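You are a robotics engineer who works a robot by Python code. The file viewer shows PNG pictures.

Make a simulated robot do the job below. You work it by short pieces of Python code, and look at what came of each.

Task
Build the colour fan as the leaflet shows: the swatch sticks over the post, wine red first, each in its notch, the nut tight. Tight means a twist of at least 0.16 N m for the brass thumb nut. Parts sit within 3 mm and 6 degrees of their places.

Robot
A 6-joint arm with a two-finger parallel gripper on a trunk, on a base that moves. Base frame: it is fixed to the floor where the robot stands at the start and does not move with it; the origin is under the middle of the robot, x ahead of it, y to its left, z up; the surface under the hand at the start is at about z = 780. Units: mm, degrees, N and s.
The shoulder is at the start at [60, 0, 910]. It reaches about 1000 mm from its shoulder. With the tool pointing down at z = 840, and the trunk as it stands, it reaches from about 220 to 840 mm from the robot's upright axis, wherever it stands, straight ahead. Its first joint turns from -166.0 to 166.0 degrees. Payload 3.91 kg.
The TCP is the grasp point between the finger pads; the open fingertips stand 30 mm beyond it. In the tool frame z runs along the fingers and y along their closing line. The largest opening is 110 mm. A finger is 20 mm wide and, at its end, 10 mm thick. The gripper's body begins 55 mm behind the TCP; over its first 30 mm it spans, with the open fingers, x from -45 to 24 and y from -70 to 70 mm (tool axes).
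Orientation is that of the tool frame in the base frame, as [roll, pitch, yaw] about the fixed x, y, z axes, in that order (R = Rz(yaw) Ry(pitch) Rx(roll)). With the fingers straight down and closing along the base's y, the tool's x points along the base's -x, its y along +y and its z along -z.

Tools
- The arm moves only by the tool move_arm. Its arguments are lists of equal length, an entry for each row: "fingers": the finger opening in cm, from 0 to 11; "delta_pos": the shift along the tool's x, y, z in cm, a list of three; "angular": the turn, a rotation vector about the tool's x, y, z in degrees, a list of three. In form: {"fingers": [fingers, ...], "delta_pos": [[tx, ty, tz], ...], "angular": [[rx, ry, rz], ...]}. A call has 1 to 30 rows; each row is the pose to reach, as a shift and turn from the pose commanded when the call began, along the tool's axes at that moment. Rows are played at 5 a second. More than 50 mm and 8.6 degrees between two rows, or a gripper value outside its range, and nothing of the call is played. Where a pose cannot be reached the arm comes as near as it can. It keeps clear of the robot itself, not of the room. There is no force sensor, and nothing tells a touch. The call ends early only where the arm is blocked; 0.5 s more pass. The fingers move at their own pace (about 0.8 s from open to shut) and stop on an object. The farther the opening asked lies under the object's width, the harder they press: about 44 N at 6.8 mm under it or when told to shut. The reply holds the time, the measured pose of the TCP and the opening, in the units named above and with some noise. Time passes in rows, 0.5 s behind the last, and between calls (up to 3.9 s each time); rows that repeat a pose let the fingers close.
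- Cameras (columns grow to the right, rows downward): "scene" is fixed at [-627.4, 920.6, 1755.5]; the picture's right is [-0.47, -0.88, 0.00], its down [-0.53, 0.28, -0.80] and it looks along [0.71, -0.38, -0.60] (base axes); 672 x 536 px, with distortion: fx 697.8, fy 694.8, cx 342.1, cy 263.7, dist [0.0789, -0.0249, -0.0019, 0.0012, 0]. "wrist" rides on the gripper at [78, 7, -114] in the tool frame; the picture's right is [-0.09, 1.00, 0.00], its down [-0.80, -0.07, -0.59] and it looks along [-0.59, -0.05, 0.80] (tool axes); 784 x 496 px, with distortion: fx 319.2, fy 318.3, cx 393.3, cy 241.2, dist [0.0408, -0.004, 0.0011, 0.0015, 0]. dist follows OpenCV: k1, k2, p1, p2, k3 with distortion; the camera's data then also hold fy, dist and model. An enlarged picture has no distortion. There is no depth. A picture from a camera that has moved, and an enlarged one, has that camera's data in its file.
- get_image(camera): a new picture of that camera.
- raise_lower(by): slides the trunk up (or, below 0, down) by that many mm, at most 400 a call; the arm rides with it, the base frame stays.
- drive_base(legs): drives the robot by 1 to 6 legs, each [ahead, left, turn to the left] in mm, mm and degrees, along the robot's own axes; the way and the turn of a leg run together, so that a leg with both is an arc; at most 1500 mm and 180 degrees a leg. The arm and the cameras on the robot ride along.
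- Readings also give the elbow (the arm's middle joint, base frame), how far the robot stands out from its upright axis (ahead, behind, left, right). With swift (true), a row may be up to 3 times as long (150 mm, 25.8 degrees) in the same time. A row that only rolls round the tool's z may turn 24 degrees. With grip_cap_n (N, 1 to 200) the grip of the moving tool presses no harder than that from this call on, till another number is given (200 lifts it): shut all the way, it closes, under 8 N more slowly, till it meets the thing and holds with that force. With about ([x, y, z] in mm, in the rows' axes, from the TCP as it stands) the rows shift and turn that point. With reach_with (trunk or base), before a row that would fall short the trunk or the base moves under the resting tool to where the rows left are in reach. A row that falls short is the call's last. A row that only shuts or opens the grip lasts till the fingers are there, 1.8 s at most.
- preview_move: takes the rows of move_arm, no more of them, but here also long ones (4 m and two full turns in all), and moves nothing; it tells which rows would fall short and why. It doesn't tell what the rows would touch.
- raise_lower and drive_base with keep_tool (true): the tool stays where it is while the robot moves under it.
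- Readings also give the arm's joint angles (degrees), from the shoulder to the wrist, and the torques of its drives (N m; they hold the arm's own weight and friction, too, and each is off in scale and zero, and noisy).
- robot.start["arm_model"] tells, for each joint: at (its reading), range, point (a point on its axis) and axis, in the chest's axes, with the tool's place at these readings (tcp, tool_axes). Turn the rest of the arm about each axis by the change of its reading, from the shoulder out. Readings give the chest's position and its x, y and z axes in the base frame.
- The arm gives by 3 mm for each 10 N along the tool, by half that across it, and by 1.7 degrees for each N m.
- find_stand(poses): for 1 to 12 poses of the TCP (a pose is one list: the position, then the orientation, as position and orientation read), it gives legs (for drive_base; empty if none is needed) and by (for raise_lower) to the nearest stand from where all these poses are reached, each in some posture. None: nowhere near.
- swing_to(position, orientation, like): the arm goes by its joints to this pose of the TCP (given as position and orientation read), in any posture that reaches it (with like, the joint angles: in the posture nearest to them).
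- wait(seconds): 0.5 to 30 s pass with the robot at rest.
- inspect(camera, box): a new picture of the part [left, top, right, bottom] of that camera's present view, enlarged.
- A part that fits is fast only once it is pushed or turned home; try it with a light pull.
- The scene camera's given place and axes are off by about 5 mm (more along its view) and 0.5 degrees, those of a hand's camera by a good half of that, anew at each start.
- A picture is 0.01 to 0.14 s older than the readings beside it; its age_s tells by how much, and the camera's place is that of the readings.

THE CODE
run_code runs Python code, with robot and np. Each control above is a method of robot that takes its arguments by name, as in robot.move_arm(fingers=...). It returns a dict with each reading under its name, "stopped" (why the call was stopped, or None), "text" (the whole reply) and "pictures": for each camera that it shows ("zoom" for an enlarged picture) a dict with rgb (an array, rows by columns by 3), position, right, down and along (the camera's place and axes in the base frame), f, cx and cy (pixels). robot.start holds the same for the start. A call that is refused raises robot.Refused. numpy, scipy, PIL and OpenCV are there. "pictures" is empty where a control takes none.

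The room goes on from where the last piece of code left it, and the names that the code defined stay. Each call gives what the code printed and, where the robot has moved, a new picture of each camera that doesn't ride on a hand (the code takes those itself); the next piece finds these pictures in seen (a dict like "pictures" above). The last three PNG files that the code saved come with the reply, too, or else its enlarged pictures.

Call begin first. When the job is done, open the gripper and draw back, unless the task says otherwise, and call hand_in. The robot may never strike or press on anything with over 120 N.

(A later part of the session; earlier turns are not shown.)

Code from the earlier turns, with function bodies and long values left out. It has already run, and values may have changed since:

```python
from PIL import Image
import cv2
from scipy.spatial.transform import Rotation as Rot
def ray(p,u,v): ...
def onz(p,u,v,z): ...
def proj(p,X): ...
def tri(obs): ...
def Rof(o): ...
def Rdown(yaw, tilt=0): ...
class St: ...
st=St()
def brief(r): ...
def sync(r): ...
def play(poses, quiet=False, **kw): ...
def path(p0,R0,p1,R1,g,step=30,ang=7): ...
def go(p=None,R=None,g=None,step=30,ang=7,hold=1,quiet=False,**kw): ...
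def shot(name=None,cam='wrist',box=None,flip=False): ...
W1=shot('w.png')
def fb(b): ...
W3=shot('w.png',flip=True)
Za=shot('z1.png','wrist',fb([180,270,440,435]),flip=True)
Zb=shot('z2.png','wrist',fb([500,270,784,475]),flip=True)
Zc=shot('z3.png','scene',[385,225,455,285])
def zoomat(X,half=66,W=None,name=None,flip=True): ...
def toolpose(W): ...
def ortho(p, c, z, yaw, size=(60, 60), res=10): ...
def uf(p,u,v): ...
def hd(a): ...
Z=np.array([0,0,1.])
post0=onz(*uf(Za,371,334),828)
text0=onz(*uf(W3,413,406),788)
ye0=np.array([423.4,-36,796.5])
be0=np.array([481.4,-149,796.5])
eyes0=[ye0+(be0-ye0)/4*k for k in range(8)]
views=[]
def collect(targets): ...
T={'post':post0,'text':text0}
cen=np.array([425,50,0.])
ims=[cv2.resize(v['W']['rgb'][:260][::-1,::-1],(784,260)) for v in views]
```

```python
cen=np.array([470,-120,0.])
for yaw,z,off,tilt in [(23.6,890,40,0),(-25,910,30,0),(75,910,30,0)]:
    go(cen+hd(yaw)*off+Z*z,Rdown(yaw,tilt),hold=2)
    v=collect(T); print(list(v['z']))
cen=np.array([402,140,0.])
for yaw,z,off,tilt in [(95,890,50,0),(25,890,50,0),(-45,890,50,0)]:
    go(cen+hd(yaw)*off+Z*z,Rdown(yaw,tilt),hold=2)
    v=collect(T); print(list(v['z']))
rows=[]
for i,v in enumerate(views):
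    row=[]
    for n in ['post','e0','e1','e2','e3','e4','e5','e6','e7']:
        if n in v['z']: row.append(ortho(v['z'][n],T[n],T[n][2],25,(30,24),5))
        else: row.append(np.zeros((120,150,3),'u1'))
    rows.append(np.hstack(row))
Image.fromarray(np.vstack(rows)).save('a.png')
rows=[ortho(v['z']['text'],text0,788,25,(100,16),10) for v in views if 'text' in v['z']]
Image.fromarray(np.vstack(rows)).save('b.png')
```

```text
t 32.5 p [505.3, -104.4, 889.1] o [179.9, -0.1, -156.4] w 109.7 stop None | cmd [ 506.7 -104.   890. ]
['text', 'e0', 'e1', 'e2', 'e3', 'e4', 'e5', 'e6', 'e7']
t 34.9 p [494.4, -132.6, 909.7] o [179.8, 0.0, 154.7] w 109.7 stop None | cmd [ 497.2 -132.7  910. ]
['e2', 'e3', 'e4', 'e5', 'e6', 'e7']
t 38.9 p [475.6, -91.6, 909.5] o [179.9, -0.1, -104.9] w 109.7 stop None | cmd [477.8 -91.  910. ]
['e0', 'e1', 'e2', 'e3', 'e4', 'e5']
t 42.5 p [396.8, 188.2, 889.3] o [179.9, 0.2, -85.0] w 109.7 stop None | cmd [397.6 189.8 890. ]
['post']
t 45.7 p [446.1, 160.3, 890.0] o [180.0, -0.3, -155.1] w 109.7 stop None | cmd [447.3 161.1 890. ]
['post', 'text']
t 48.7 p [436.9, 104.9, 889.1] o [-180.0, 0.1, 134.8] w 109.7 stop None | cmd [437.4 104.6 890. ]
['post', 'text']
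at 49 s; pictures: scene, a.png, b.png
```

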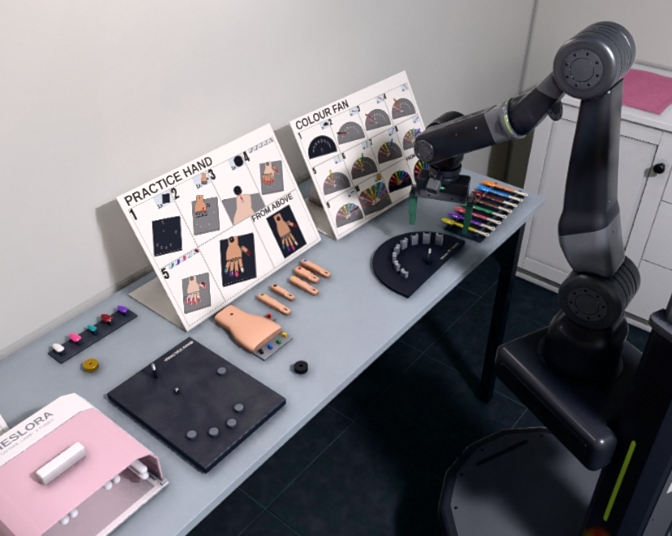

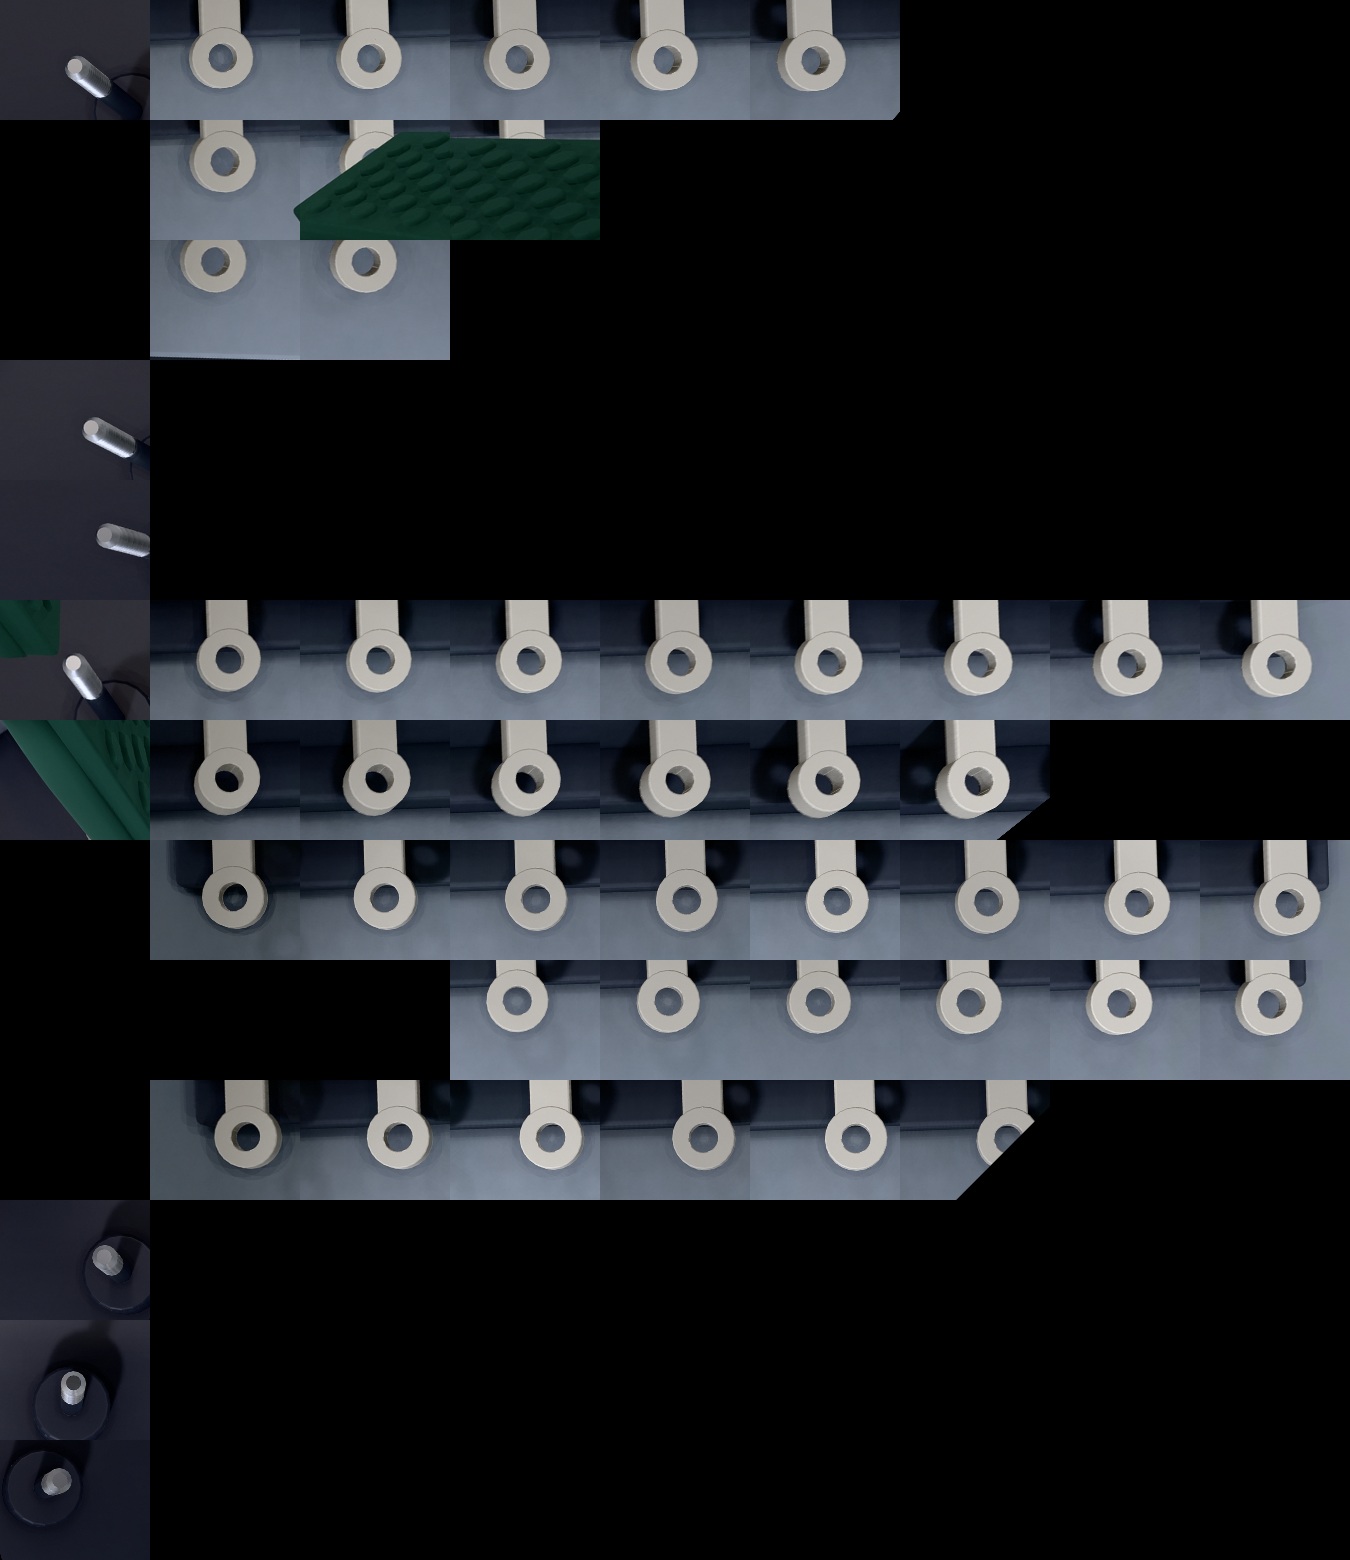

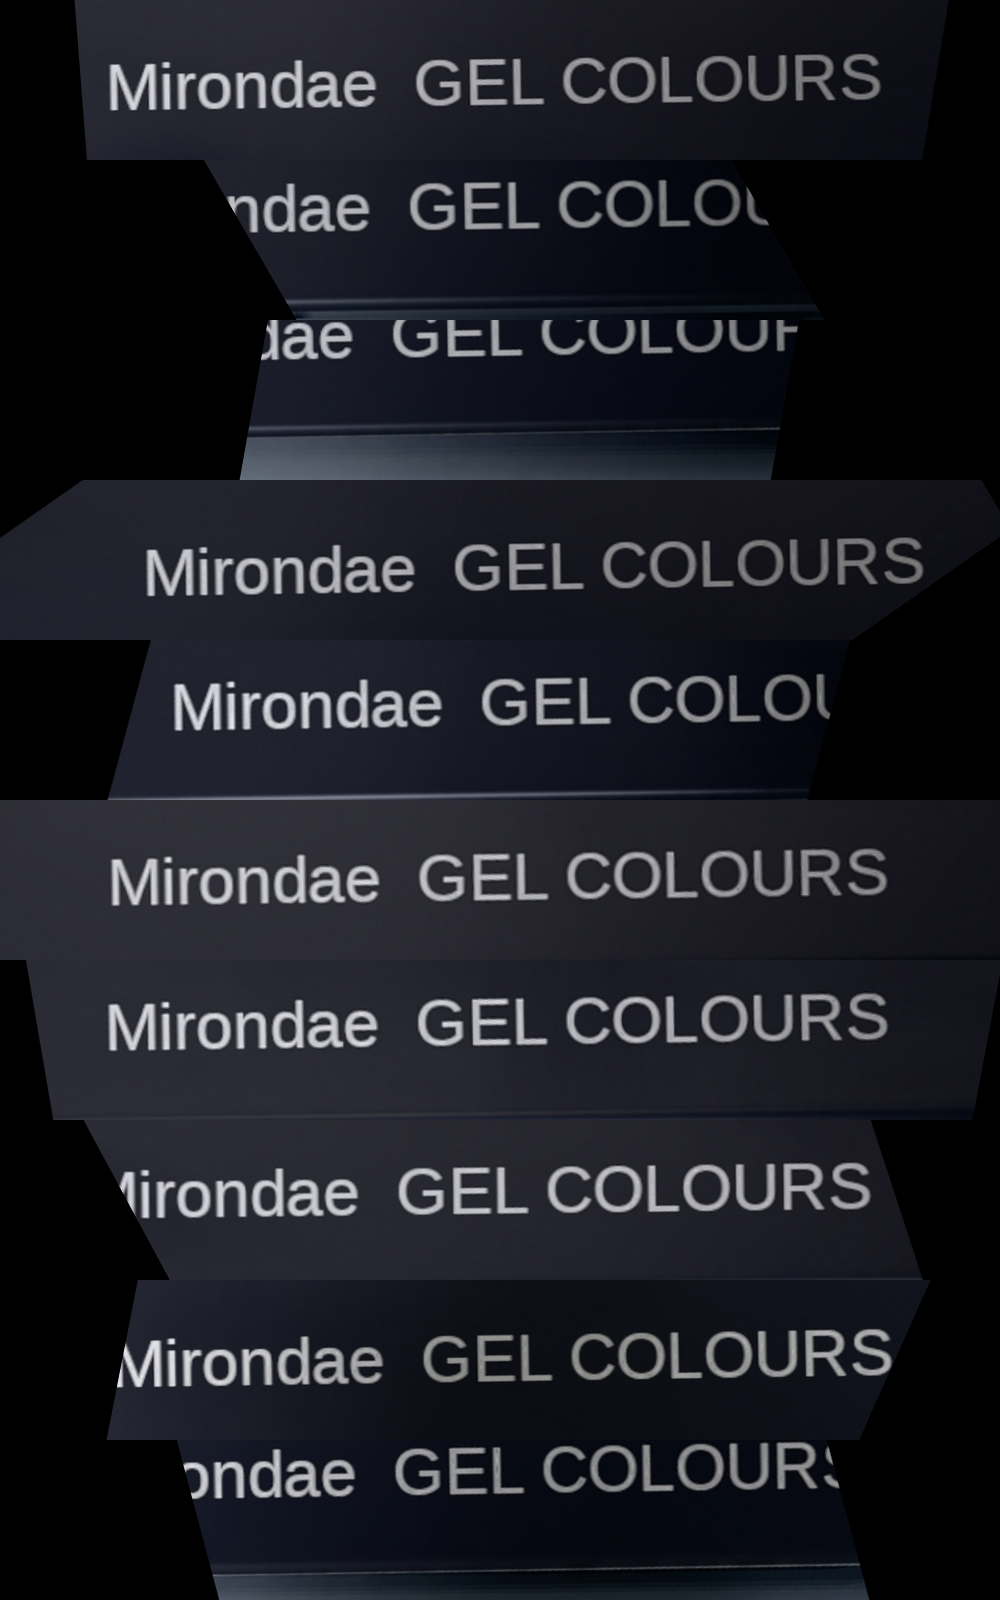

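```python
from scipy import ndimage as ndi, optimize as opt
def o2w(c,z,yaw,size,res,u,v):
    w,h=int(size[0]*res),int(size[1]*res)
    a=np.radians(yaw); up=np.array([np.cos(a),np.sin(a),0]); rt=np.array([np.sin(a),-np.cos(a),0])
    return np.array([c[0],c[1],z])+(u-w/2)/res*rt-(v-h/2)/res*up
def ringfit(img,res,radii,signs,guess=None,win=None,sat=6):
    g=ndi.gaussian_filter(img.astype(float)[...,0],1.0)
    gy,gx=np.gradient(g)
    th=np.linspace(0,2*np.pi,90,endpoint=False);cs,sn=np.cos(th),np.sin(th)
    def score(u,v,sc=1):
        u=np.atleast_1d(u)[:,None];v=np.atleast_1d(v)[:,None];S=0
        for r_,sg in zip(radii,signs):
            x=u+r_*sc*res*cs;y=v+r_*sc*res*sn
            d=ndi.map_coordinates(gx,[y,x],order=1)*cs+ndi.map_coordinates(gy,[y,x],order=1)*sn
            d=np.abs(d) if sg==0 else sg*d
            S=S+np.tanh(d/sat).mean(1)
        return S/len(radii)
    h,w=g.shape
    if guess is None: U,V=np.meshgrid(np.arange(0,w,2.),np.arange(0,h,2.))
    else: U,V=np.meshgrid(np.arange(-win,win+1,1.)+guess[0],np.arange(-win,win+1,1.)+guess[1])
    S=score(U.ravel(),V.ravel());k=S.argmax()
    x0=np.array([U.ravel()[k],V.ravel()[k],1])
    o=opt.minimize(lambda x:-score(x[0],x[1],x[2])[0],x0,method='Nelder-Mead',options=dict(initial_simplex=[x0,x0+[1,0,0],x0+[0,1,0],x0+[0,0,.02]],xatol=.02))
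    return o.x,-o.fun
obs=[] # (view index,name,pic,u,v)
tiles=[]
for i,v in enumerate(views):
    for k in range(8):
        n=f'e{k}'
        if n not in v['z'] or (i==1 and k>0) or (i==9 and k==5): continue
        im=ortho(v['z'][n],T[n],T[n][2],25,(36,36),10)
        x,sc=ringfit(im,10,[2.85,6.1],[1,-1])
        X=o2w(T[n],T[n][2],25,(36,36),10,x[0],x[1]); u,vv=proj(v['z'][n],X)[0]
        obs.append((i,n,v['z'][n],u,vv))
        im=im.copy()
        for r_ in (2.85,6.1): cv2.circle(im,(int(x[0]*16),int(x[1]*16)),int(r_*x[2]*160),(255,0,0),1,cv2.LINE_AA,4)
        tiles.append(cv2.getRectSubPix(im,(150,150),(x[0],x[1])))
        print(i,n,round(x[2],3),round(sc,2),end=' | ')
pg={0:(76,65),3:(91,428-360),4:(105,535-480),5:(73,663-600),10:(103,1256-1200),11:(73,1383-1320),12:(59,1480-1440)}
for i,(a,b) in pg.items():
    p=views[i]['z']['post']
    im=ortho(p,post0,828,25,(30,24),20)
    x,sc=ringfit(im,20,[1.5],[0],guess=(a*4,b*4),win=8,sat=3)
    X=o2w(post0,828,25,(30,24),20,x[0],x[1]); u,vv=proj(p,X)[0]; obs.append((i,'post',p,u,vv))
    im=im.copy(); cv2.circle(im,(int(x[0]*16),int(x[1]*16)),int(1.5*x[2]*320),(255,0,0),1,cv2.LINE_AA,4)
    tiles.append(cv2.getRectSubPix(im,(150,150),(x[0],x[1])))
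ref=ortho(views[0]['z']['text'],text0,788,25,(100,30),10)[...,1]
for nm,uc in dict(t0=150,t1=320,t2=480,t3=640,t4=820).items():
    tp=ref[115:195,uc-45:uc+45]
    for i,v in enumerate(views):
        if 'text' not in v['z']: continue
        p=v['z']['text'];im=ortho(p,text0,788,25,(100,30),10)[...,1]
        m=cv2.matchTemplate(im,tp,cv2.TM_CCOEFF_NORMED); _,mx,_,loc=cv2.minMaxLoc(m)
        if mx>0.93:
            X=o2w(text0,788,25,(100,30),10,loc[0]+45,loc[1]+40);u,vv=proj(p,X)[0];obs.append((i,nm,p,u,vv))
while len(tiles)%10: tiles.append(tiles[0]*0)
Image.fromarray(np.vstack([np.hstack(tiles[j:j+10]) for j in range(0,len(tiles),10)])).save('a.png')
print(len(obs))
```

```text
0 e0 0.987 0.96 | 0 e1 0.985 0.97 | 0 e2 0.983 0.97 | 0 e3 0.98 0.97 | 0 e4 0.981 0.97 | 1 e0 1.002 0.95 | 2 e0 1.001 0.95 | 2 e1 0.998 0.97 | 5 e0 0.995 0.95 | 5 e1 0.995 0.97 | 5 e2 0.992 0.98 | 5 e3 0.992 0.97 | 5 e4 0.992 0.97 | 5 e5 0.993 0.98 | 5 e6 0.993 0.98 | 5 e7 0.992 0.98 | 6 e0 0.993 0.94 | 6 e1 0.991 0.95 | 6 e2 0.993 0.96 | 6 e3 0.992 0.96 | 6 e4 0.992 0.96 | 6 e5 0.991 0.97 | 7 e0 0.997 0.96 | 7 e1 0.995 0.99 | 7 e2 1.001 0.98 | 7 e3 1.001 0.99 | 7 e4 0.999 0.98 | 7 e5 0.995 0.97 | 7 e6 0.995 0.98 | 7 e7 0.993 0.98 | 8 e2 1.001 0.99 | 8 e3 1.004 0.98 | 8 e4 1.001 0.97 | 8 e5 0.999 0.98 | 8 e6 0.996 0.99 | 8 e7 0.995 0.98 | 9 e0 1.004 0.97 | 9 e1 1.002 0.99 | 9 e2 1.003 0.99 | 9 e3 1.006 0.98 | 9 e4 1.009 0.99 | 88
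at 49 s; pictures: a.png
```

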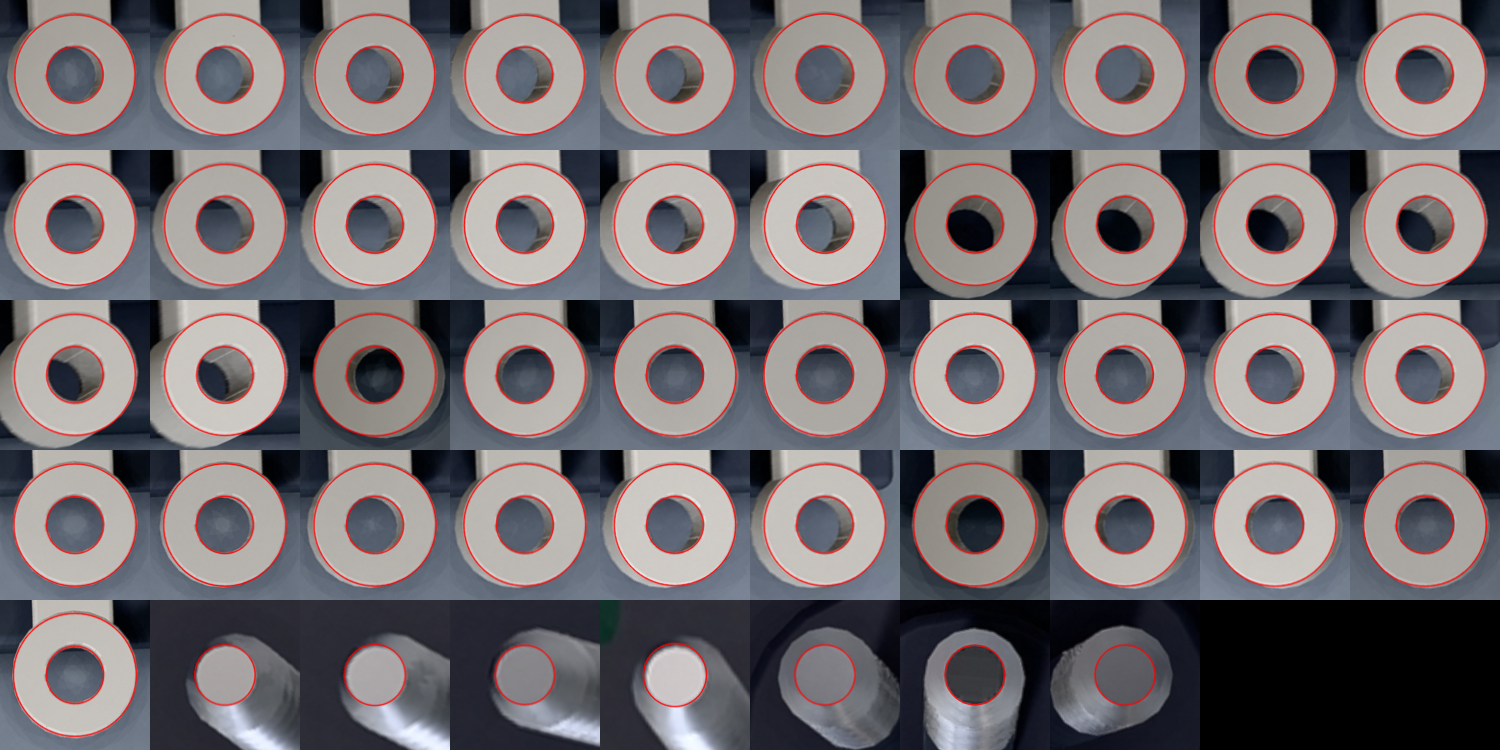

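```python
def fix(p,x=None):
    if p.get('fixed'): return p
    x=CAL if x is None else x
    M=np.array([p['right'],p['down'],p['along']]).T
    U,_,Vt=np.linalg.svd(M); M=U@Vt
    M2=M@Rot.from_rotvec(x[3:6],degrees=True).as_matrix()
    q=dict(p); q['position']=np.array(p['position'])+M@x[:3]; q['right'],q['down'],q['along']=M2.T; q['fixed']=True
    return q
names=sorted({o[1] for o in obs})
X0=np.array([np.mean([onz(o[2],o[3],o[4],828 if n=='post' else 788 if n[0]=='t' else 796.5) for o in obs if o[1]==n],0) for n in names])
def resid(x):
    P=x[6:].reshape(-1,3);R_=[]
    for i,n,p,u,v in obs:
        q=fix(p,x[:6]);X=P[names.index(n)]
        d=(X-q['position'])@q['along']
        R_.append((proj(q,X)[0]-[u,v])*d/p['f'])
    return np.r_[np.ravel(R_),x[:3]*0.02,x[3:6]*0.2]
sol=opt.least_squares(resid,np.r_[np.zeros(6),X0.ravel()])
CAL=sol.x[:6];print(np.round(CAL,3).tolist(),'rms',np.sqrt(np.mean(sol.fun**2)))
PT=dict(zip(names,sol.x[6:].reshape(-1,3)))
for n in names: print(n,PT[n])
rr=sol.fun[:-6].reshape(-1,2)
for i in range(len(views)):
    m=[k for k,o in enumerate(obs) if o[0]==i]; print(i,len(m),np.round(rr[m].mean(0),2).tolist(),np.round(rr[m].std(0),2).tolist())
cov=np.linalg.inv(sol.jac.T@sol.jac)*np.mean(sol.fun**2);print(np.round(np.sqrt(np.diag(cov))[:12],2).tolist())
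```

```text
[-1.628, 4.597, 1.124, -0.064, 0.005, -0.057] rms 0.5806966079534652
e0 [429.1 -36.7 798.5]
e1 [443.7 -65.  797.8]
e2 [458.2 -93.6 797.6]
e3 [ 472.9 -122.3  797.1]
e4 [ 487.7 -151.1  796.5]
e5 [ 501.6 -179.5  798.4]
e6 [ 517.4 -209.3  795.3]
e7 [ 532.5 -238.7  794.4]
post [406.2 144.9 829.8]
t0 [407.2 105.1 792. ]
t1 [414.5  89.9 791.7]
t2 [421.3  75.5 791.6]
t3 [428.1  61.  791.6]
t4 [435.7  44.7 791.6]
0 11 [-0.89, 0.45] [0.73, 0.13]
1 4 [1.03, -1.28] [0.09, 0.09]
2 4 [0.04, 0.68] [0.17, 0.26]
3 6 [-0.05, 0.59] [0.17, 0.16]
4 5 [0.38, 0.2] [0.13, 0.19]
5 14 [0.12, 0.08] [0.3, 0.12]
6 11 [0.55, -0.5] [0.83, 0.28]
7 12 [0.28, 0.01] [0.44, 0.17]
8 6 [-0.51, 0.08] [0.15, 0.07]
9 5 [-0.34, -0.68] [0.12, 0.09]
10 1 [0.63, 0.26] [0.0, 0.0]
11 5 [-0.41, -0.29] [0.16, 0.04]
12 4 [-0.23, 0.37] [0.22, 0.17]
[0.38, 0.53, 0.41, 0.1, 0.07, 0.07, 0.24, 0.25, 0.65, 0.27, 0.27, 0.67]
at 49 s; pictures: none, as the robot has not moved
```

```python
def projq(q,X,fs=0,dc=(0,0)):
    Y=np.array([q['right'],q['down'],q['along']])@(X-q['position'])
    return np.array([(Y[0]/Y[2]*(1+fs)+dc[0])*q['f']+q['cx'],(Y[1]/Y[2]*(1+fs)+dc[1])*q['f']+q['cy']]),Y[2]
nv=len(views);npnt=len(names)
def mk(sp,sr,sf):
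    def resid(x):
        P=x[9:9+3*npnt].reshape(-1,3);D=x[9+3*npnt:].reshape(-1,6);R_=[]
        cache={}
        for i,n,p,u,v in obs:
            if i not in cache:
                q=fix(p,x[:6]);Rr=Rot.from_rotvec(D[i,3:],degrees=True).as_matrix()
                cache[i]=dict(position=q['position']+D[i,:3],right=Rr@q['right'],down=Rr@q['down'],along=Rr@q['along'])
            q=dict(p);q.update(cache[i]);X=P[names.index(n)]
            uv,d=projq(q,X,x[6],x[7:9]);R_.append((uv-[u,v])*d/p['f']/0.07)
        return np.r_[np.ravel(R_),x[:3]/3,x[3:6]/0.3,x[6:9]/sf,(D/np.array([sp]*3+[sr]*3)).ravel()]
    return resid
for sp,sr,sf in [(1e-3,1e-4,0.02),(0.7,0.15,1e-5),(0.7,0.15,0.01)]:
    so=opt.least_squares(mk(sp,sr,sf),np.r_[CAL,0,0,0,sol.x[6:],np.zeros(6*nv)],x_scale='jac')
    print(sp,sr,sf,'cal',np.round(so.x[:9],4).tolist(),'rms',0.07*np.sqrt(np.mean(so.fun[:2*len(obs)]**2)),'cost',so.cost)
    if sp>0.1:
        print(np.round(so.x[9+3*npnt:].reshape(-1,6),2).tolist());print(so.x[9:9+3*npnt].reshape(-1,3))
for v in views: print(v['r']['position'],v['r']['orientation'],v['r']['joint angles'],v['r']['chest position'],v['W']['position'])
```

```text
0.001 0.0001 0.02 cal [-1.296, 6.1979, 1.3477, 2.5336, 0.0532, -0.092, 0.0148, 0.0018, -0.0416] rms 0.5355695853736152 cost 5198.565122381939
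0.7 0.15 1e-05 cal [-0.4874, 3.0008, 2.7252, -0.1665, -0.2371, -0.138, 0.0, 0.0, 0.0] rms 0.017269583926888918 cost 21.667412111297235
[[-0.13, -0.18, 2.33, -0.07, -0.09, -0.01], [-0.18, 0.92, -0.49, 0.15, 0.05, 0.06], [0.21, -0.4, -0.28, -0.04, -0.05, -0.07], [0.24, 0.3, 0.34, 0.08, -0.03, -0.04], [-0.25, 0.04, 0.1, 0.05, 0.06, -0.03], [-0.21, 0.43, 0.17, -0.01, -0.01, 0.01], [0.41, -0.05, -1.35, 0.01, 0.11, 0.01], [-0.01, 0.08, 0.48, 0.02, -0.0, 0.09], [-0.16, -0.34, -0.05, -0.11, 0.0, -0.0], [0.15, -0.18, -1.19, -0.11, -0.03, -0.03], [-0.23, 0.23, 0.03, 0.03, 0.03, 0.01], [0.21, -0.47, -0.12, -0.05, 0.03, 0.0], [-0.06, -0.39, 0.03, -0.07, 0.01, 0.01]]
[[ 429.3  -36.8  795.9]
 [ 443.8  -65.3  796. ]
 [ 458.3  -93.9  796. ]
 [ 472.9 -122.5  795.9]
 [ 487.5 -151.2  795.8]
 [ 502.  -179.8  795.8]
 [ 516.6 -208.6  795.6]
 [ 531.3 -237.4  795.4]
 [ 406.   144.7  829.1]
 [ 407.4  105.4  789.9]
 [ 414.5   90.1  789.9]
 [ 421.3   75.5  790. ]
 [ 428.1   61.1  790. ]
 [ 435.7   44.8  790. ]]
0.7 0.15 0.01 cal [-0.4016, 3.0128, 2.6403, -0.1871, -0.2271, -0.1392, 0.0006, 0.0006, 0.0007] rms 0.017331757683535245 cost 21.60891453167441
[[-0.12, -0.17, 2.31, -0.07, -0.09, -0.02], [-0.17, 0.9, -0.53, 0.15, 0.05, 0.07], [0.22, -0.4, -0.27, -0.04, -0.05, -0.06], [0.24, 0.29, 0.36, 0.08, -0.03, -0.05], [-0.24, 0.01, 0.18, 0.05, 0.06, -0.02], [-0.22, 0.46, 0.2, -0.0, -0.01, 0.01], [0.4, -0.04, -1.36, 0.01, 0.11, 0.0], [-0.01, 0.1, 0.42, 0.01, -0.0, 0.09], [-0.16, -0.33, -0.09, -0.11, 0.0, 0.01], [0.15, -0.18, -1.17, -0.1, -0.02, -0.03], [-0.21, 0.23, 0.03, 0.03, 0.03, 0.01], [0.22, -0.47, -0.11, -0.05, 0.03, -0.01], [-0.1, -0.4, 0.03, -0.07, 0.0, 0.03]]
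[[ 429.3  -36.8  795.9]
 [ 443.8  -65.3  795.9]
 [ 458.3  -93.9  795.9]
 [ 472.9 -122.5  795.8]
 [ 487.5 -151.2  795.7]
 [ 502.  -179.8  795.7]
 [ 516.6 -208.5  795.5]
 [ 531.3 -237.3  795.3]
 [ 406.   144.7  829.1]
 [ 407.4  105.4  789.8]
 [ 414.6   90.1  789.8]
 [ 421.3   75.5  789.9]
 [ 428.1   61.   789.9]
 [ 435.7   44.7  789.9]]
[450.7, 60.8, 900.0] [-180.0, 0.1, -156.2] [-18.3, 20.6, 0.0, 99.8, 0.0, 59.5, -5.5] [0.7, 0.4, 910.7] [ 376.8   35.8 1009.7]
[449.7, 33.7, 898.5] [-179.9, -0.3, 150.3] [-14.5, 20.1, 0.0, 100.3, 0.1, 59.8, 44.3] [0.7, 0.3, 910.7] [ 385.7   77.7 1013.4]
[431.1, 29.5, 928.7] [-179.8, -0.2, 109.9] [-14.7, 15.3, 0.0, 100.9, 0.2, 64.0, 84.7] [0.5, 0.3, 910.7] [ 409.8  106.3 1042.7]
[435.5, 77.5, 898.3] [180.0, -0.1, -115.0] [-21.3, 19.3, 0.0, 101.7, -0.1, 59.1, -43.6] [0.6, 0.4, 910.7] [ 396.3    8.7 1011.4]
[418.3, 68.2, 929.7] [179.9, -0.1, -75.0] [-21.0, 14.3, 0.0, 102.0, 0.1, 63.8, -84.0] [0.5, 0.3, 910.7] [ 431.7   -9.1 1042.2]
[404.5, 40.7, 979.6] [-179.9, 0.2, -156.4] [-17.5, 8.3, 0.0, 99.5, 0.0, 72.0, -6.1] [0.4, 0.2, 910.7] [ 329.7   15.1 1092. ]
[387.4, 32.0, 899.1] [-179.7, 24.9, -156.1] [-14.7, 3.9, 0.0, 121.6, 7.4, 30.1, -14.8] [0.1, 0.2, 910.7] [274.3  -9.4 970.3]
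[505.3, -104.3, 889.1] [179.9, -0.1, -156.4] [5.0, 28.4, 0.0, 90.3, 0.1, 61.4, -28.7] [1.0, -0.1, 910.7] [ 431.6 -129.7 1001.8]
[494.1, -134.3, 910.5] [179.7, 0.0, 154.9] [8.9, 26.5, 0.0, 89.3, 0.2, 64.1, 16.1] [0.9, -0.2, 910.7] [ 428.   -93.7 1022.8]
[475.6, -91.7, 909.6] [179.8, -0.1, -105.0] [3.6, 23.3, 0.0, 94.1, -0.1, 62.7, -78.6] [0.8, -0.1, 910.7] [ 449.5 -164.9 1024. ]
[396.7, 188.1, 889.3] [179.9, 0.1, -85.0] [-38.8, 20.4, 0.0, 102.3, 0.3, 57.2, -56.4] [0.2, 1.1, 910.3] [ 396.   109.4 1000.8]
[446.0, 160.3, 889.9] [-180.0, -0.2, -154.9] [-31.4, 24.0, 0.0, 97.0, 0.0, 59.1, 6.3] [0.4, 1.0, 910.3] [ 371.6  133.9 1001.9]
[436.9, 105.1, 889.0] [179.9, 0.0, 135.0] [-24.9, 20.9, 0.0, 101.5, 0.0, 57.6, 70.1] [0.3, 0.9, 910.3] [ 385.5  164.7 1002. ]
at 49 s; pictures: none, as the robot has not moved
```

```python
so=opt.least_squares(mk(0.7,0.15,1e-5),np.r_[CAL,0,0,0,sol.x[6:],np.zeros(6*nv)],x_scale='jac')
CAL=so.x[:6].copy(); PT=dict(zip(names,so.x[9:9+3*npnt].reshape(-1,3))); DV=so.x[9+3*npnt:].reshape(-1,6)
def adj(p,D):
    q=fix(p);q=dict(q);Rr=Rot.from_rotvec(D[3:],degrees=True).as_matrix()
    q.update(position=q['position']+D[:3],right=Rr@q['right'],down=Rr@q['down'],along=Rr@q['along']);return q
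v0=adj(views[5]['z']['text'],DV[5])
TPL={n:ortho(v0,PT[n],PT[n][2],25,(9,8),10)[...,1] for n in ['t0','t1','t2','t3','t4']}
POST=PT['post']
def find_text(p):
    q=fix(p);out=[]
    c=PT['t2'];im=ortho(q,c,c[2],25,(100,30),10)[...,1]
    for n,tp in TPL.items():
        m=cv2.matchTemplate(im,tp,cv2.TM_CCOEFF_NORMED); _,mx,_,loc=cv2.minMaxLoc(m)
        if mx>0.93 and 0<loc[0]<m.shape[1]-1 and 0<loc[1]<m.shape[0]-1:
            a,b=loc
            da=0.5*(m[b,a-1]-m[b,a+1])/(m[b,a-1]-2*mx+m[b,a+1]);db=0.5*(m[b-1,a]-m[b+1,a])/(m[b-1,a]-2*mx+m[b+1,a])
            X=o2w(c,c[2],25,(100,30),10,a+da+45,b+db+40);out.append((PT[n],p,*proj(q,X)[0]))
    return out
def find_post(p,D=np.zeros(6),win=40):
    q=adj(p,D);im=ortho(q,POST,POST[2],25,(16,16),20)
    x,sc=ringfit(im,20,[1.5],[0],guess=(160,160),win=win,sat=3)
    X=o2w(POST,POST[2],25,(16,16),20,x[0],x[1])
    im=im.copy(); cv2.circle(im,(int(x[0]*16),int(x[1]*16)),int(1.5*x[2]*320),(255,0,0),1,cv2.LINE_AA,4)
    return (POST,p,*proj(q,X)[0]),sc,im
def pnp(O,sp=1.0,sr=0.12):
    def f(D):
        R_=[]
        for X,p,u,v in O:
            uv,d=projq(adj(p,D),X);R_.append((uv-[u,v])*d/p['f']/0.04)
        return np.r_[np.ravel(R_),D[:3]/sp,D[3:]/sr]
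    o=opt.least_squares(f,np.zeros(6))
    return o.x,0.04*np.sqrt(np.mean(o.fun[:-6]**2))
def loc_base(W):
    O=[]
    for n in ('t1','t3'):
        z=zoomat(PT[n],66,fix(W))
        if z is not None: O+=find_text(z)
    D,_=pnp(O) if O else (np.zeros(6),0)
    z=zoomat(POST,66,fix(W)); o,sc,im=find_post(z,D,win=25 if O else 50)
    if sc>0.6: O.append(o)
    D,rms=pnp(O);print('loc',len(O),'post',round(sc,2),np.round(D,2).tolist(),round(rms,3))
    return D,im
NV=[]
for yaw,pp in [(25,[475,172,880]),(25,[430,155,900]),(-10,[470,100,890])]:
    go(pp,Rdown(yaw),hold=3);robot.wait(seconds=0.5)
    W=shot();D,im=loc_base(W);v=dict(W=adj(W,D),D=D,z={})
    for k in range(8):
        X=POST+hd(25+77-22*k)*75;X[2]=805+2.3*k
        z=zoomat(X,66,v['W'])
        if z is not None: v['z'][k]=adj(z,D)
    v['post']=adj(zoomat(POST-Z*15,66,v['W']),D)
    NV.append(v)
rows=[]
for v in NV:
    row=[]
    for k in range(8):
        X=POST+hd(25+77-22*k)*75
        row.append(ortho(v['z'][k],X,805+2.3*k,25+77-22*k,(24,30),8) if k in v['z'] else np.zeros((240,192,3),'u1'))
    rows.append(np.hstack(row))
Image.fromarray(np.vstack(rows)).save('a.png')
Image.fromarray(np.vstack([v['W']['rgb'][:260][::-1,::-1] for v in NV])).save('b.png')
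```

```text
t 52.1 p [474.5, 172.4, 880.1] o [179.9, -0.1, -155.0] w 109.7 stop None | cmd [475. 172. 880.]
loc 1 post 0.95 [0.24, 1.06, 0.0, 0.04, -0.01, 0.0] 0.001
t 53.7 p [428.3, 153.8, 899.6] o [179.9, -0.1, -155.0] w 109.7 stop None | cmd [430. 155. 900.]
loc 9 post 1.0 [-1.16, 0.68, 0.28, -0.02, 0.08, -0.01] 0.017
t 55.9 p [467.7, 97.6, 890.2] o [179.9, -0.1, 169.9] w 109.7 stop None | cmd [470. 100. 890.]
loc 7 post 0.93 [-0.61, 0.64, -0.35, 0.0, -0.12, 0.1] 0.013
at 56 s; pictures: scene, a.png, b.png
```

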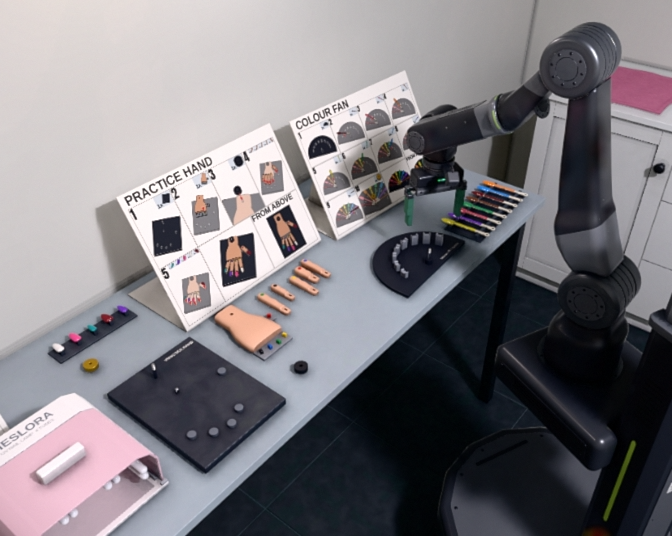

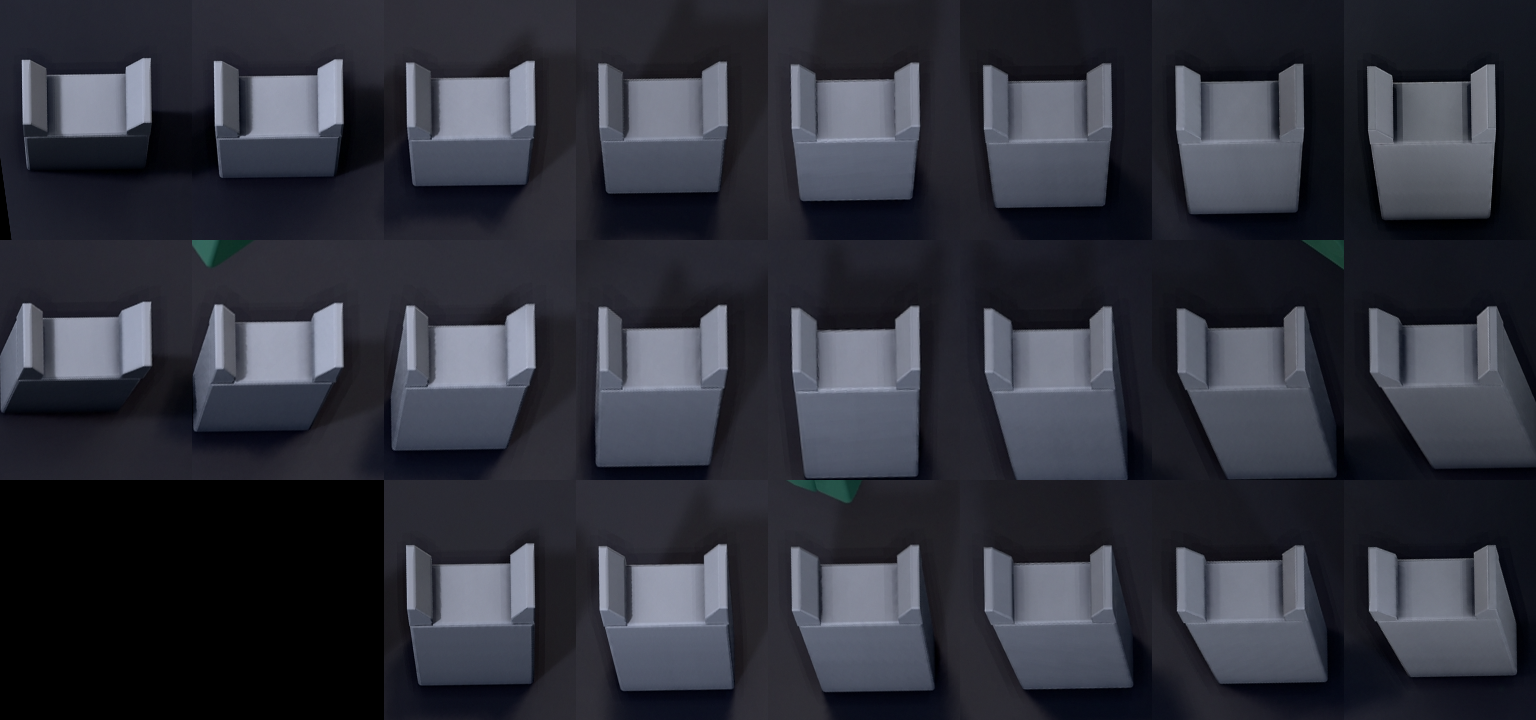

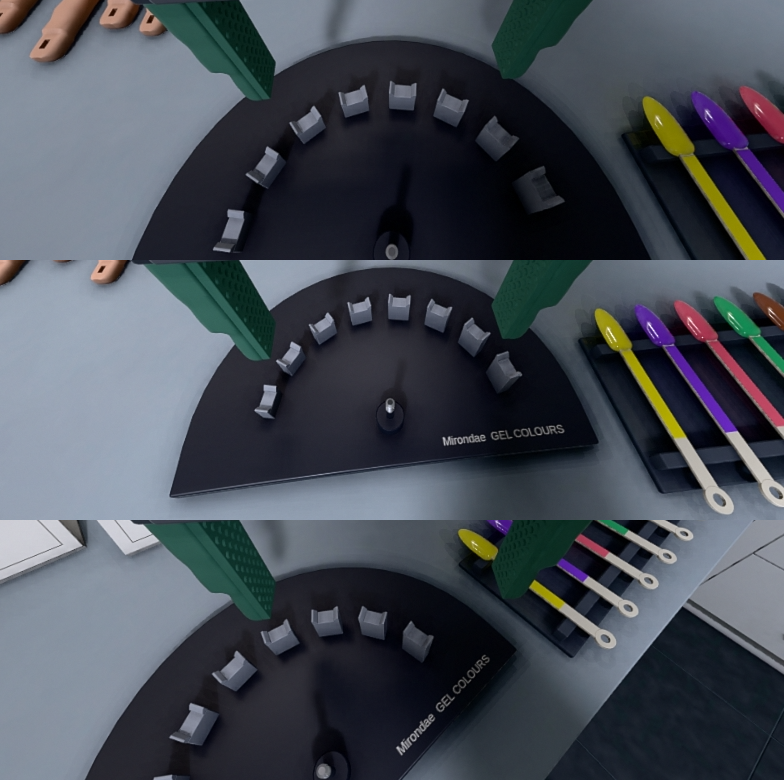

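```python
NA=[102.9-22*k for k in range(8)]
def prof(p,k,z):
    X=POST+hd(NA[k])*75
    im=ortho(p,X,z,NA[k],(5,36),20).astype(float)[...,1].mean(1)
    r_=75-(np.arange(len(im))-len(im)/2)/20
    return r_,ndi.gaussian_filter1d(im,1.5,order=1)
for k in range(8):
    out=[]
    for v in NV[:2]:
        p=v['z'][k];z=802+2*k
        r_,d=prof(p,k,z)
        m=(r_>79)&(r_<85);rf=r_[m][d[m].argmax()]
        m=(r_<73)&(r_>58);rb=r_[m][d[m].argmin()]
        c=(p['position']-POST)@hd(NA[k]);H=p['position'][2]
        rn=c+(rb-c)*(H-789.9)/(H-z)
        m=(r_<77)&(r_>72);rt=r_[m][d[m].argmin()]
        zf=H-(rn-c)/(rt-c)*(H-z)
        out.append(np.round([rf,rt,rn,zf],2).tolist())
    print(k,out)
a=[ortho(v['post'],POST,802,25,(36,36),12) for v in NV]
Image.fromarray((np.hstack(a)/255.)**0.5*255 .__float__() and ((np.hstack(a)/255.)**0.5*255).astype('u1')).save('a.png') if False else Image.fromarray(((np.hstack(a)/255.)**0.5*255).astype('u1')).save('a.png')
go([470,60,900],Rdown(25),hold=2)
FP=[]
for g in (11,6,1.8):
    go(g=g,hold=5);r=robot.wait(seconds=0.5);W=shot()
    Rm=Rof(r['orientation']);pm=np.array(r['position'])
    d=dict(r=r,z=[])
    for sg in (1,-1):
        X=pm+Rm@np.array([5,sg*(r['gripper_width']/2+4),22])
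        d['z'].append(zoomat(X,66,fix(W)))
    FP.append(d)
Image.fromarray(np.vstack([np.hstack([z['rgb'][::-1,::-1] for z in d['z']]) for d in FP])).save('b.png')
print([z['rgb'].shape for d in FP for z in d['z']])
```

```text
0 [[82.05, 74.1, 74.41, 801.2], [81.65, 73.7, 74.35, 800.27]]
1 [[82.05, 74.05, 74.35, 803.23], [81.5, 73.55, 73.91, 803.24]]
2 [[81.95, 74.0, 74.26, 805.36], [81.5, 73.5, 73.86, 805.35]]
3 [[82.0, 74.0, 74.27, 807.34], [81.5, 73.55, 73.87, 807.47]]
4 [[82.05, 74.05, 74.27, 809.47], [81.55, 73.6, 73.92, 809.48]]
5 [[82.1, 74.1, 74.29, 811.54], [81.7, 73.7, 74.04, 811.43]]
6 [[82.2, 74.15, 74.32, 813.59], [81.9, 73.85, 74.11, 813.53]]
7 [[82.25, 74.15, 74.36, 815.52], [82.05, 74.0, 74.25, 815.46]]
t 57.9 p [468.1, 58.0, 899.7] o [180.0, -0.1, -155.0] w 109.7 stop None | cmd [470.  60. 900.]
t 59.2 p [468.1, 58.1, 899.5] o [180.0, 0.0, -155.1] w 109.7 stop None | cmd [470.  60. 900.]
t 61.7 p [468.2, 58.9, 899.4] o [180.0, -0.1, -155.1] w 59.7 stop None | cmd [470.  60. 900.]
t 64.0 p [468.7, 59.0, 899.7] o [179.9, -0.2, -155.2] w 17.6 stop None | cmd [470.  60. 900.]
[(501, 784, 3), (501, 784, 3), (501, 784, 3), (501, 784, 3), (501, 784, 3), (501, 784, 3)]
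at 65 s; pictures: scene, a.png, b.png
```

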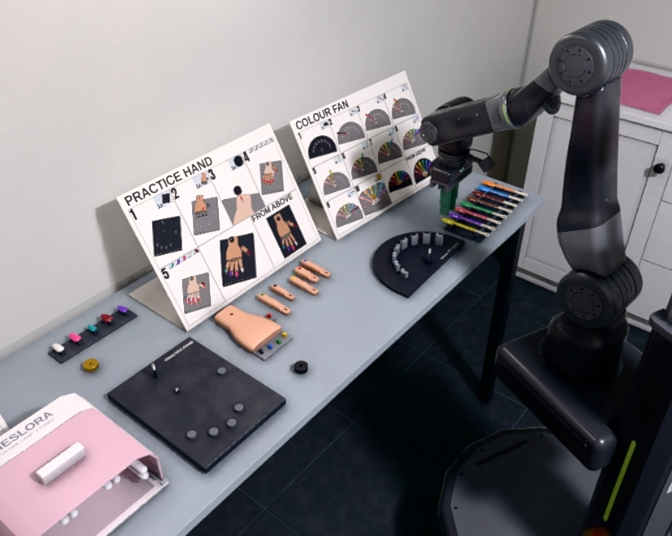

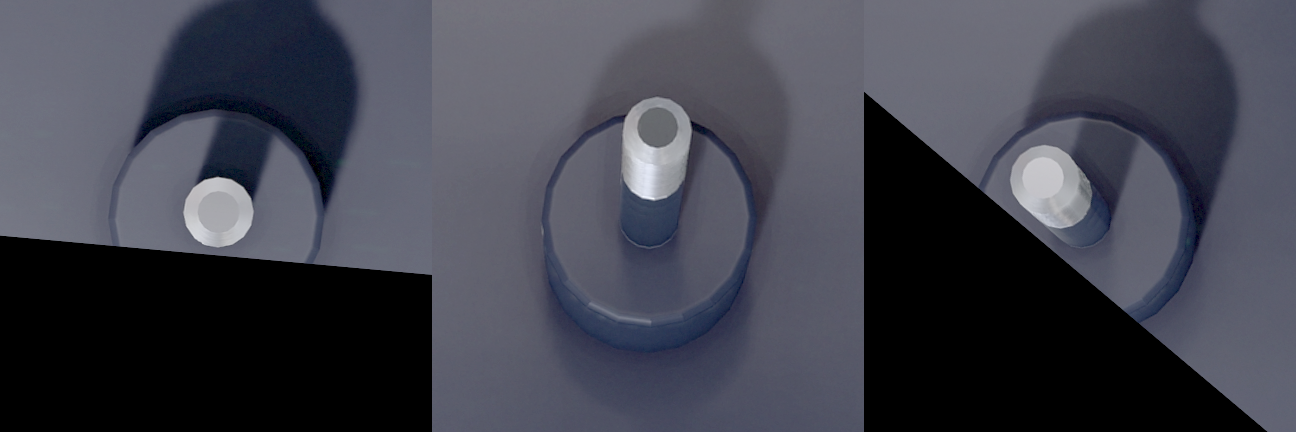

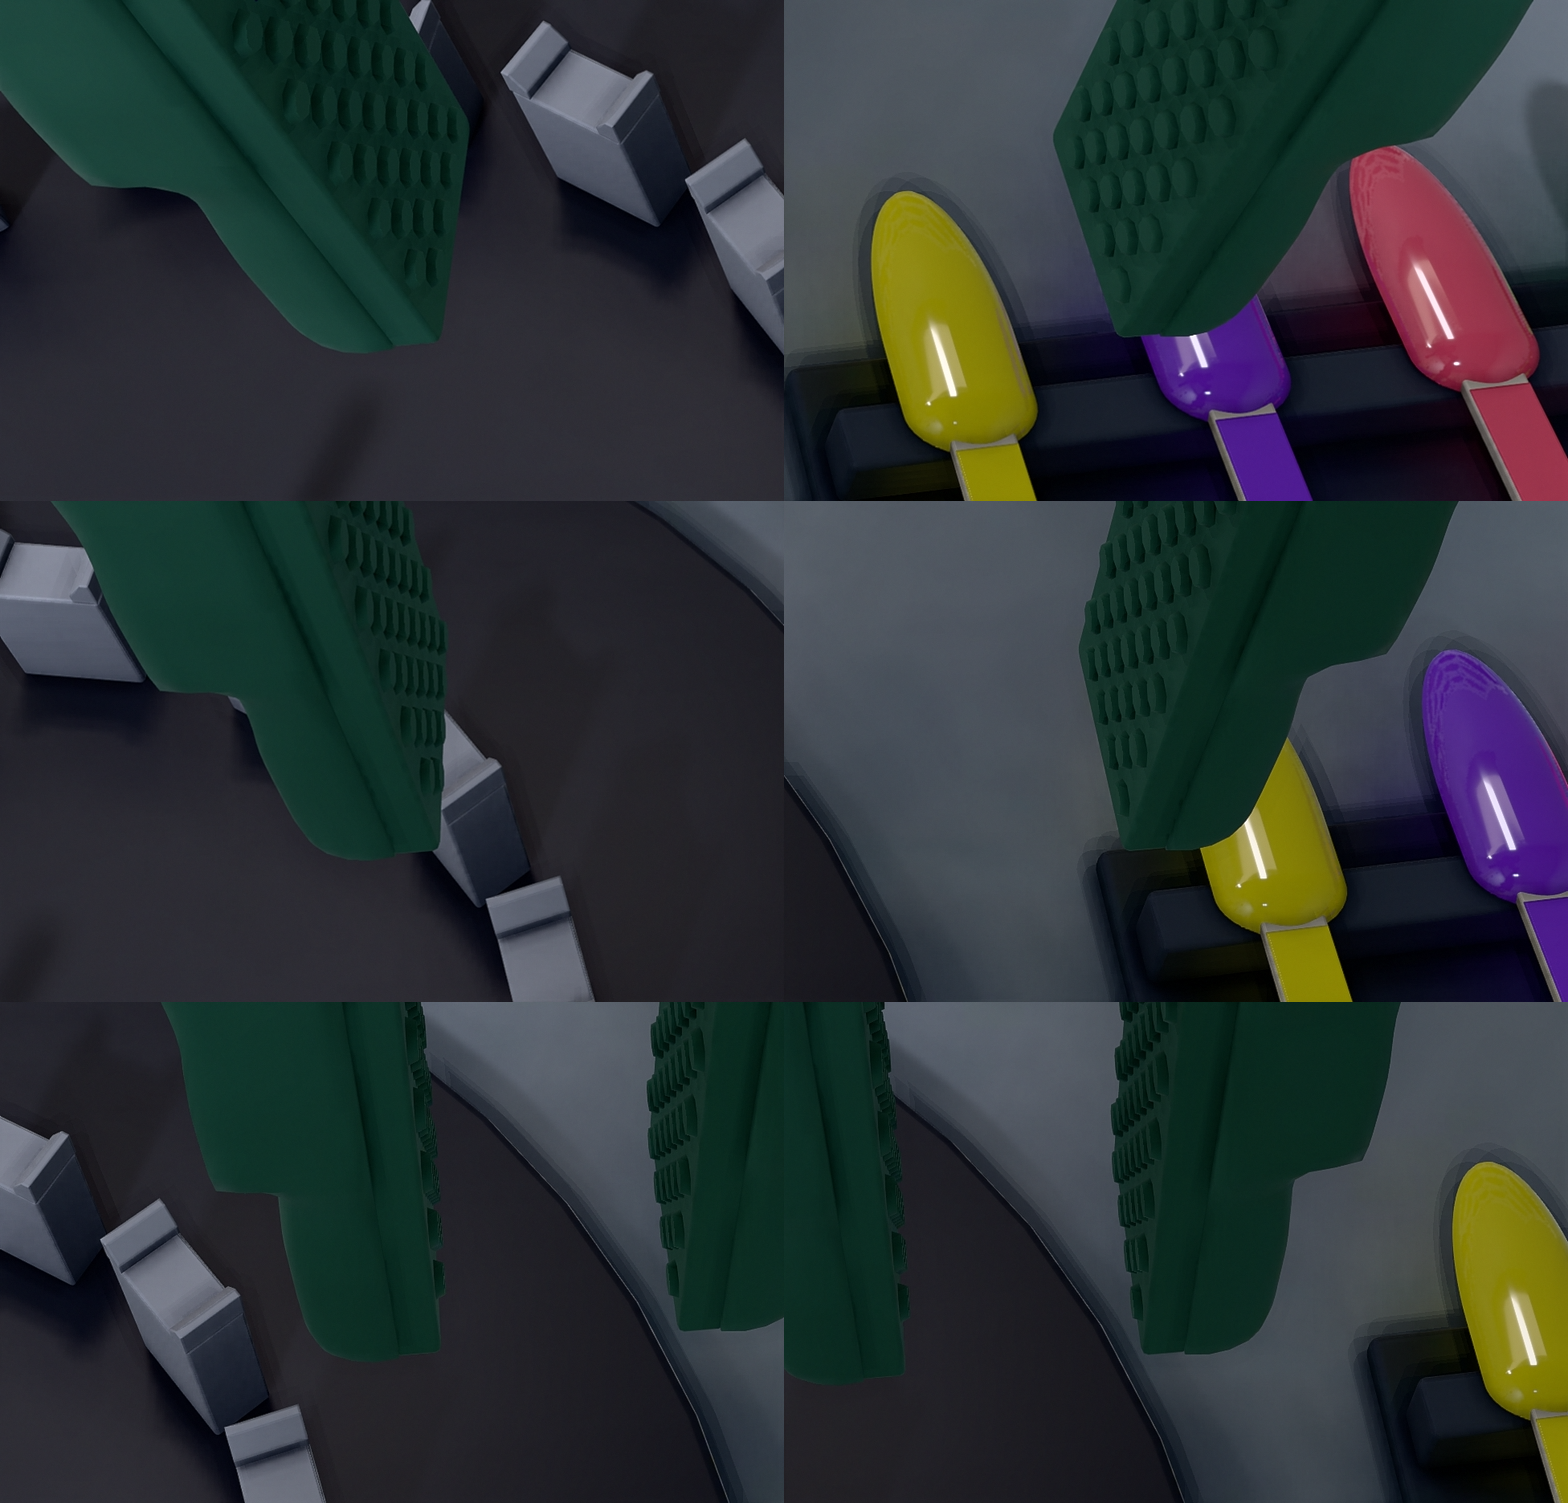

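```python
CT_p=np.array([78,7,-114.]);
# nominal camera in tool frame from the data
Ms=[];ts=[]
for v in views:
    r=v['r'];W=v['W'];Rm=Rof(r['orientation'])
    Ms.append(Rm.T@np.array([W['right'],W['down'],W['along']]).T);ts.append(Rm.T@(W['position']-r['position']))
U,_,Vt=np.linalg.svd(np.mean(Ms,0));M0=U@Vt;t0=np.mean(ts,0);print(np.round(M0,4).tolist(),t0,np.std(ts,0))
Mc=M0@Rot.from_rotvec(CAL[3:],degrees=True).as_matrix();tc=t0+M0@CAL[:3];print('true cam',tc)
def intool(p):
    q=dict(p);q['position']=tc.copy();q['right'],q['down'],q['along']=Mc.T;q['fixed']=True;return q
def toolof(q): # tool pose from a corrected camera
    R=np.array([q['right'],q['down'],q['along']]).T@Mc.T
    return q['position']-R@tc,R
pts={(0,'n'):[(439,340),(439,348),(441,348)],(1,'n'):[(337,336),(342,348),(359,351)],(1,'f'):[(270,137),(295,154)]}
for (j,nm),L in pts.items():
    O=[]
    for d,(u,v) in zip(FP,L):
        q=intool(d['z'][j]);q['position']=q['position']-np.array([0,(1-2*j)*d['r']['gripper_width']/2,0]);O.append(uf(q,u,v))
    print(j,nm,tri(O))
print(onz(*uf(intool(FP[0]['z'][0]),469,128),30),onz(*uf(intool(FP[0]['z'][0]),439,340),30))
```

```text
[[-0.088, -0.8007, -0.5926], [0.9961, -0.0708, -0.0523], [-0.0001, -0.5949, 0.8038]] [  78.3    6.9 -112.8] [0.7 0.9 1.3]
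true cam [  74.4    6.1 -112.4]
0 n (array([ 9.9,  1. , 30.6]), [0.08, 0.12, 0.11])
1 n (array([ 9.9, -0.6, 30.2]), [0.06, 0.07, 0.07])
1 f (array([-8.2,  0.1, 29. ]), [0.31, 0.31])
[-8.3 55.6 30. ] [10.3 55.7 30. ]
at 65 s; pictures: none, as the robot has not moved
```

```python
for i,v in enumerate(views):
    q=adj(v['W'],DV[i]);pt,Rt=toolof(q);r=v['r']
    print(i,np.round(pt-r['position'],2).tolist(),np.round(Rot.from_matrix(Rt@Rof(r['orientation']).T).as_rotvec(degrees=True),2).tolist(),'| given',ts[i], np.round(Rot.from_matrix(Ms[i]@M0.T).as_rotvec(degrees=True),2).tolist())
```

```text
0 [0.74, 0.14, -0.59] [-0.01, -0.06, 0.0] | given [  77.5    6.9 -109.8] [-0.06, 0.01, -0.01]
1 [-0.14, 0.15, 1.25] [0.02, -0.05, -0.07] | given [  78.     6.3 -114.5] [0.06, -0.15, 0.13]
2 [-1.3, 0.74, 0.59] [0.06, -0.05, 0.03] | given [  79.9    5.7 -113.7] [-0.03, 0.09, -0.1]
3 [0.3, -0.67, 0.41] [-0.03, 0.03, -0.01] | given [  79.1    6.5 -113. ] [-0.01, 0.13, -0.03]
4 [-0.68, 0.18, -0.22] [0.1, 0.08, -0.04] | given [  78.3    7.3 -112.4] [-0.01, -0.05, 0.01]
5 [-0.01, 0.04, 0.07] [0.09, -0.0, 0.04] | given [  78.4    6.3 -112.7] [-0.09, -0.03, -0.03]
6 [-1.58, 0.04, 0.22] [0.15, 0.22, 0.08] | given [  79.     7.4 -115.2] [-0.19, 0.04, 0.01]
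7 [0.6, -0.08, 0.24] [0.05, -0.01, 0.03] | given [  77.9    6.4 -112.6] [-0.03, -0.02, 0.07]
8 [1.79, 0.84, -0.58] [-0.22, 0.1, -0.01] | given [  77.1    9.3 -112.3] [0.14, 0.04, 0.0]
9 [0.7, 0.22, 0.14] [-0.1, -0.08, 0.04] | given [  77.7    6.7 -114.2] [0.05, -0.02, -0.07]
10 [-1.14, 0.56, -1.03] [0.1, 0.05, -0.02] | given [  78.1    7.8 -111.6] [-0.01, -0.07, 0.02]
11 [-0.77, -0.17, -1.3] [-0.1, 0.04, 0.08] | given [  79.     7.7 -111.7] [0.04, 0.03, -0.08]
12 [-1.1, -1.32, 0.27] [-0.16, 0.1, -0.06] | given [  78.5    6.  -113. ] [0.14, 0.0, 0.07]
at 65 s; pictures: none, as the robot has not moved
```

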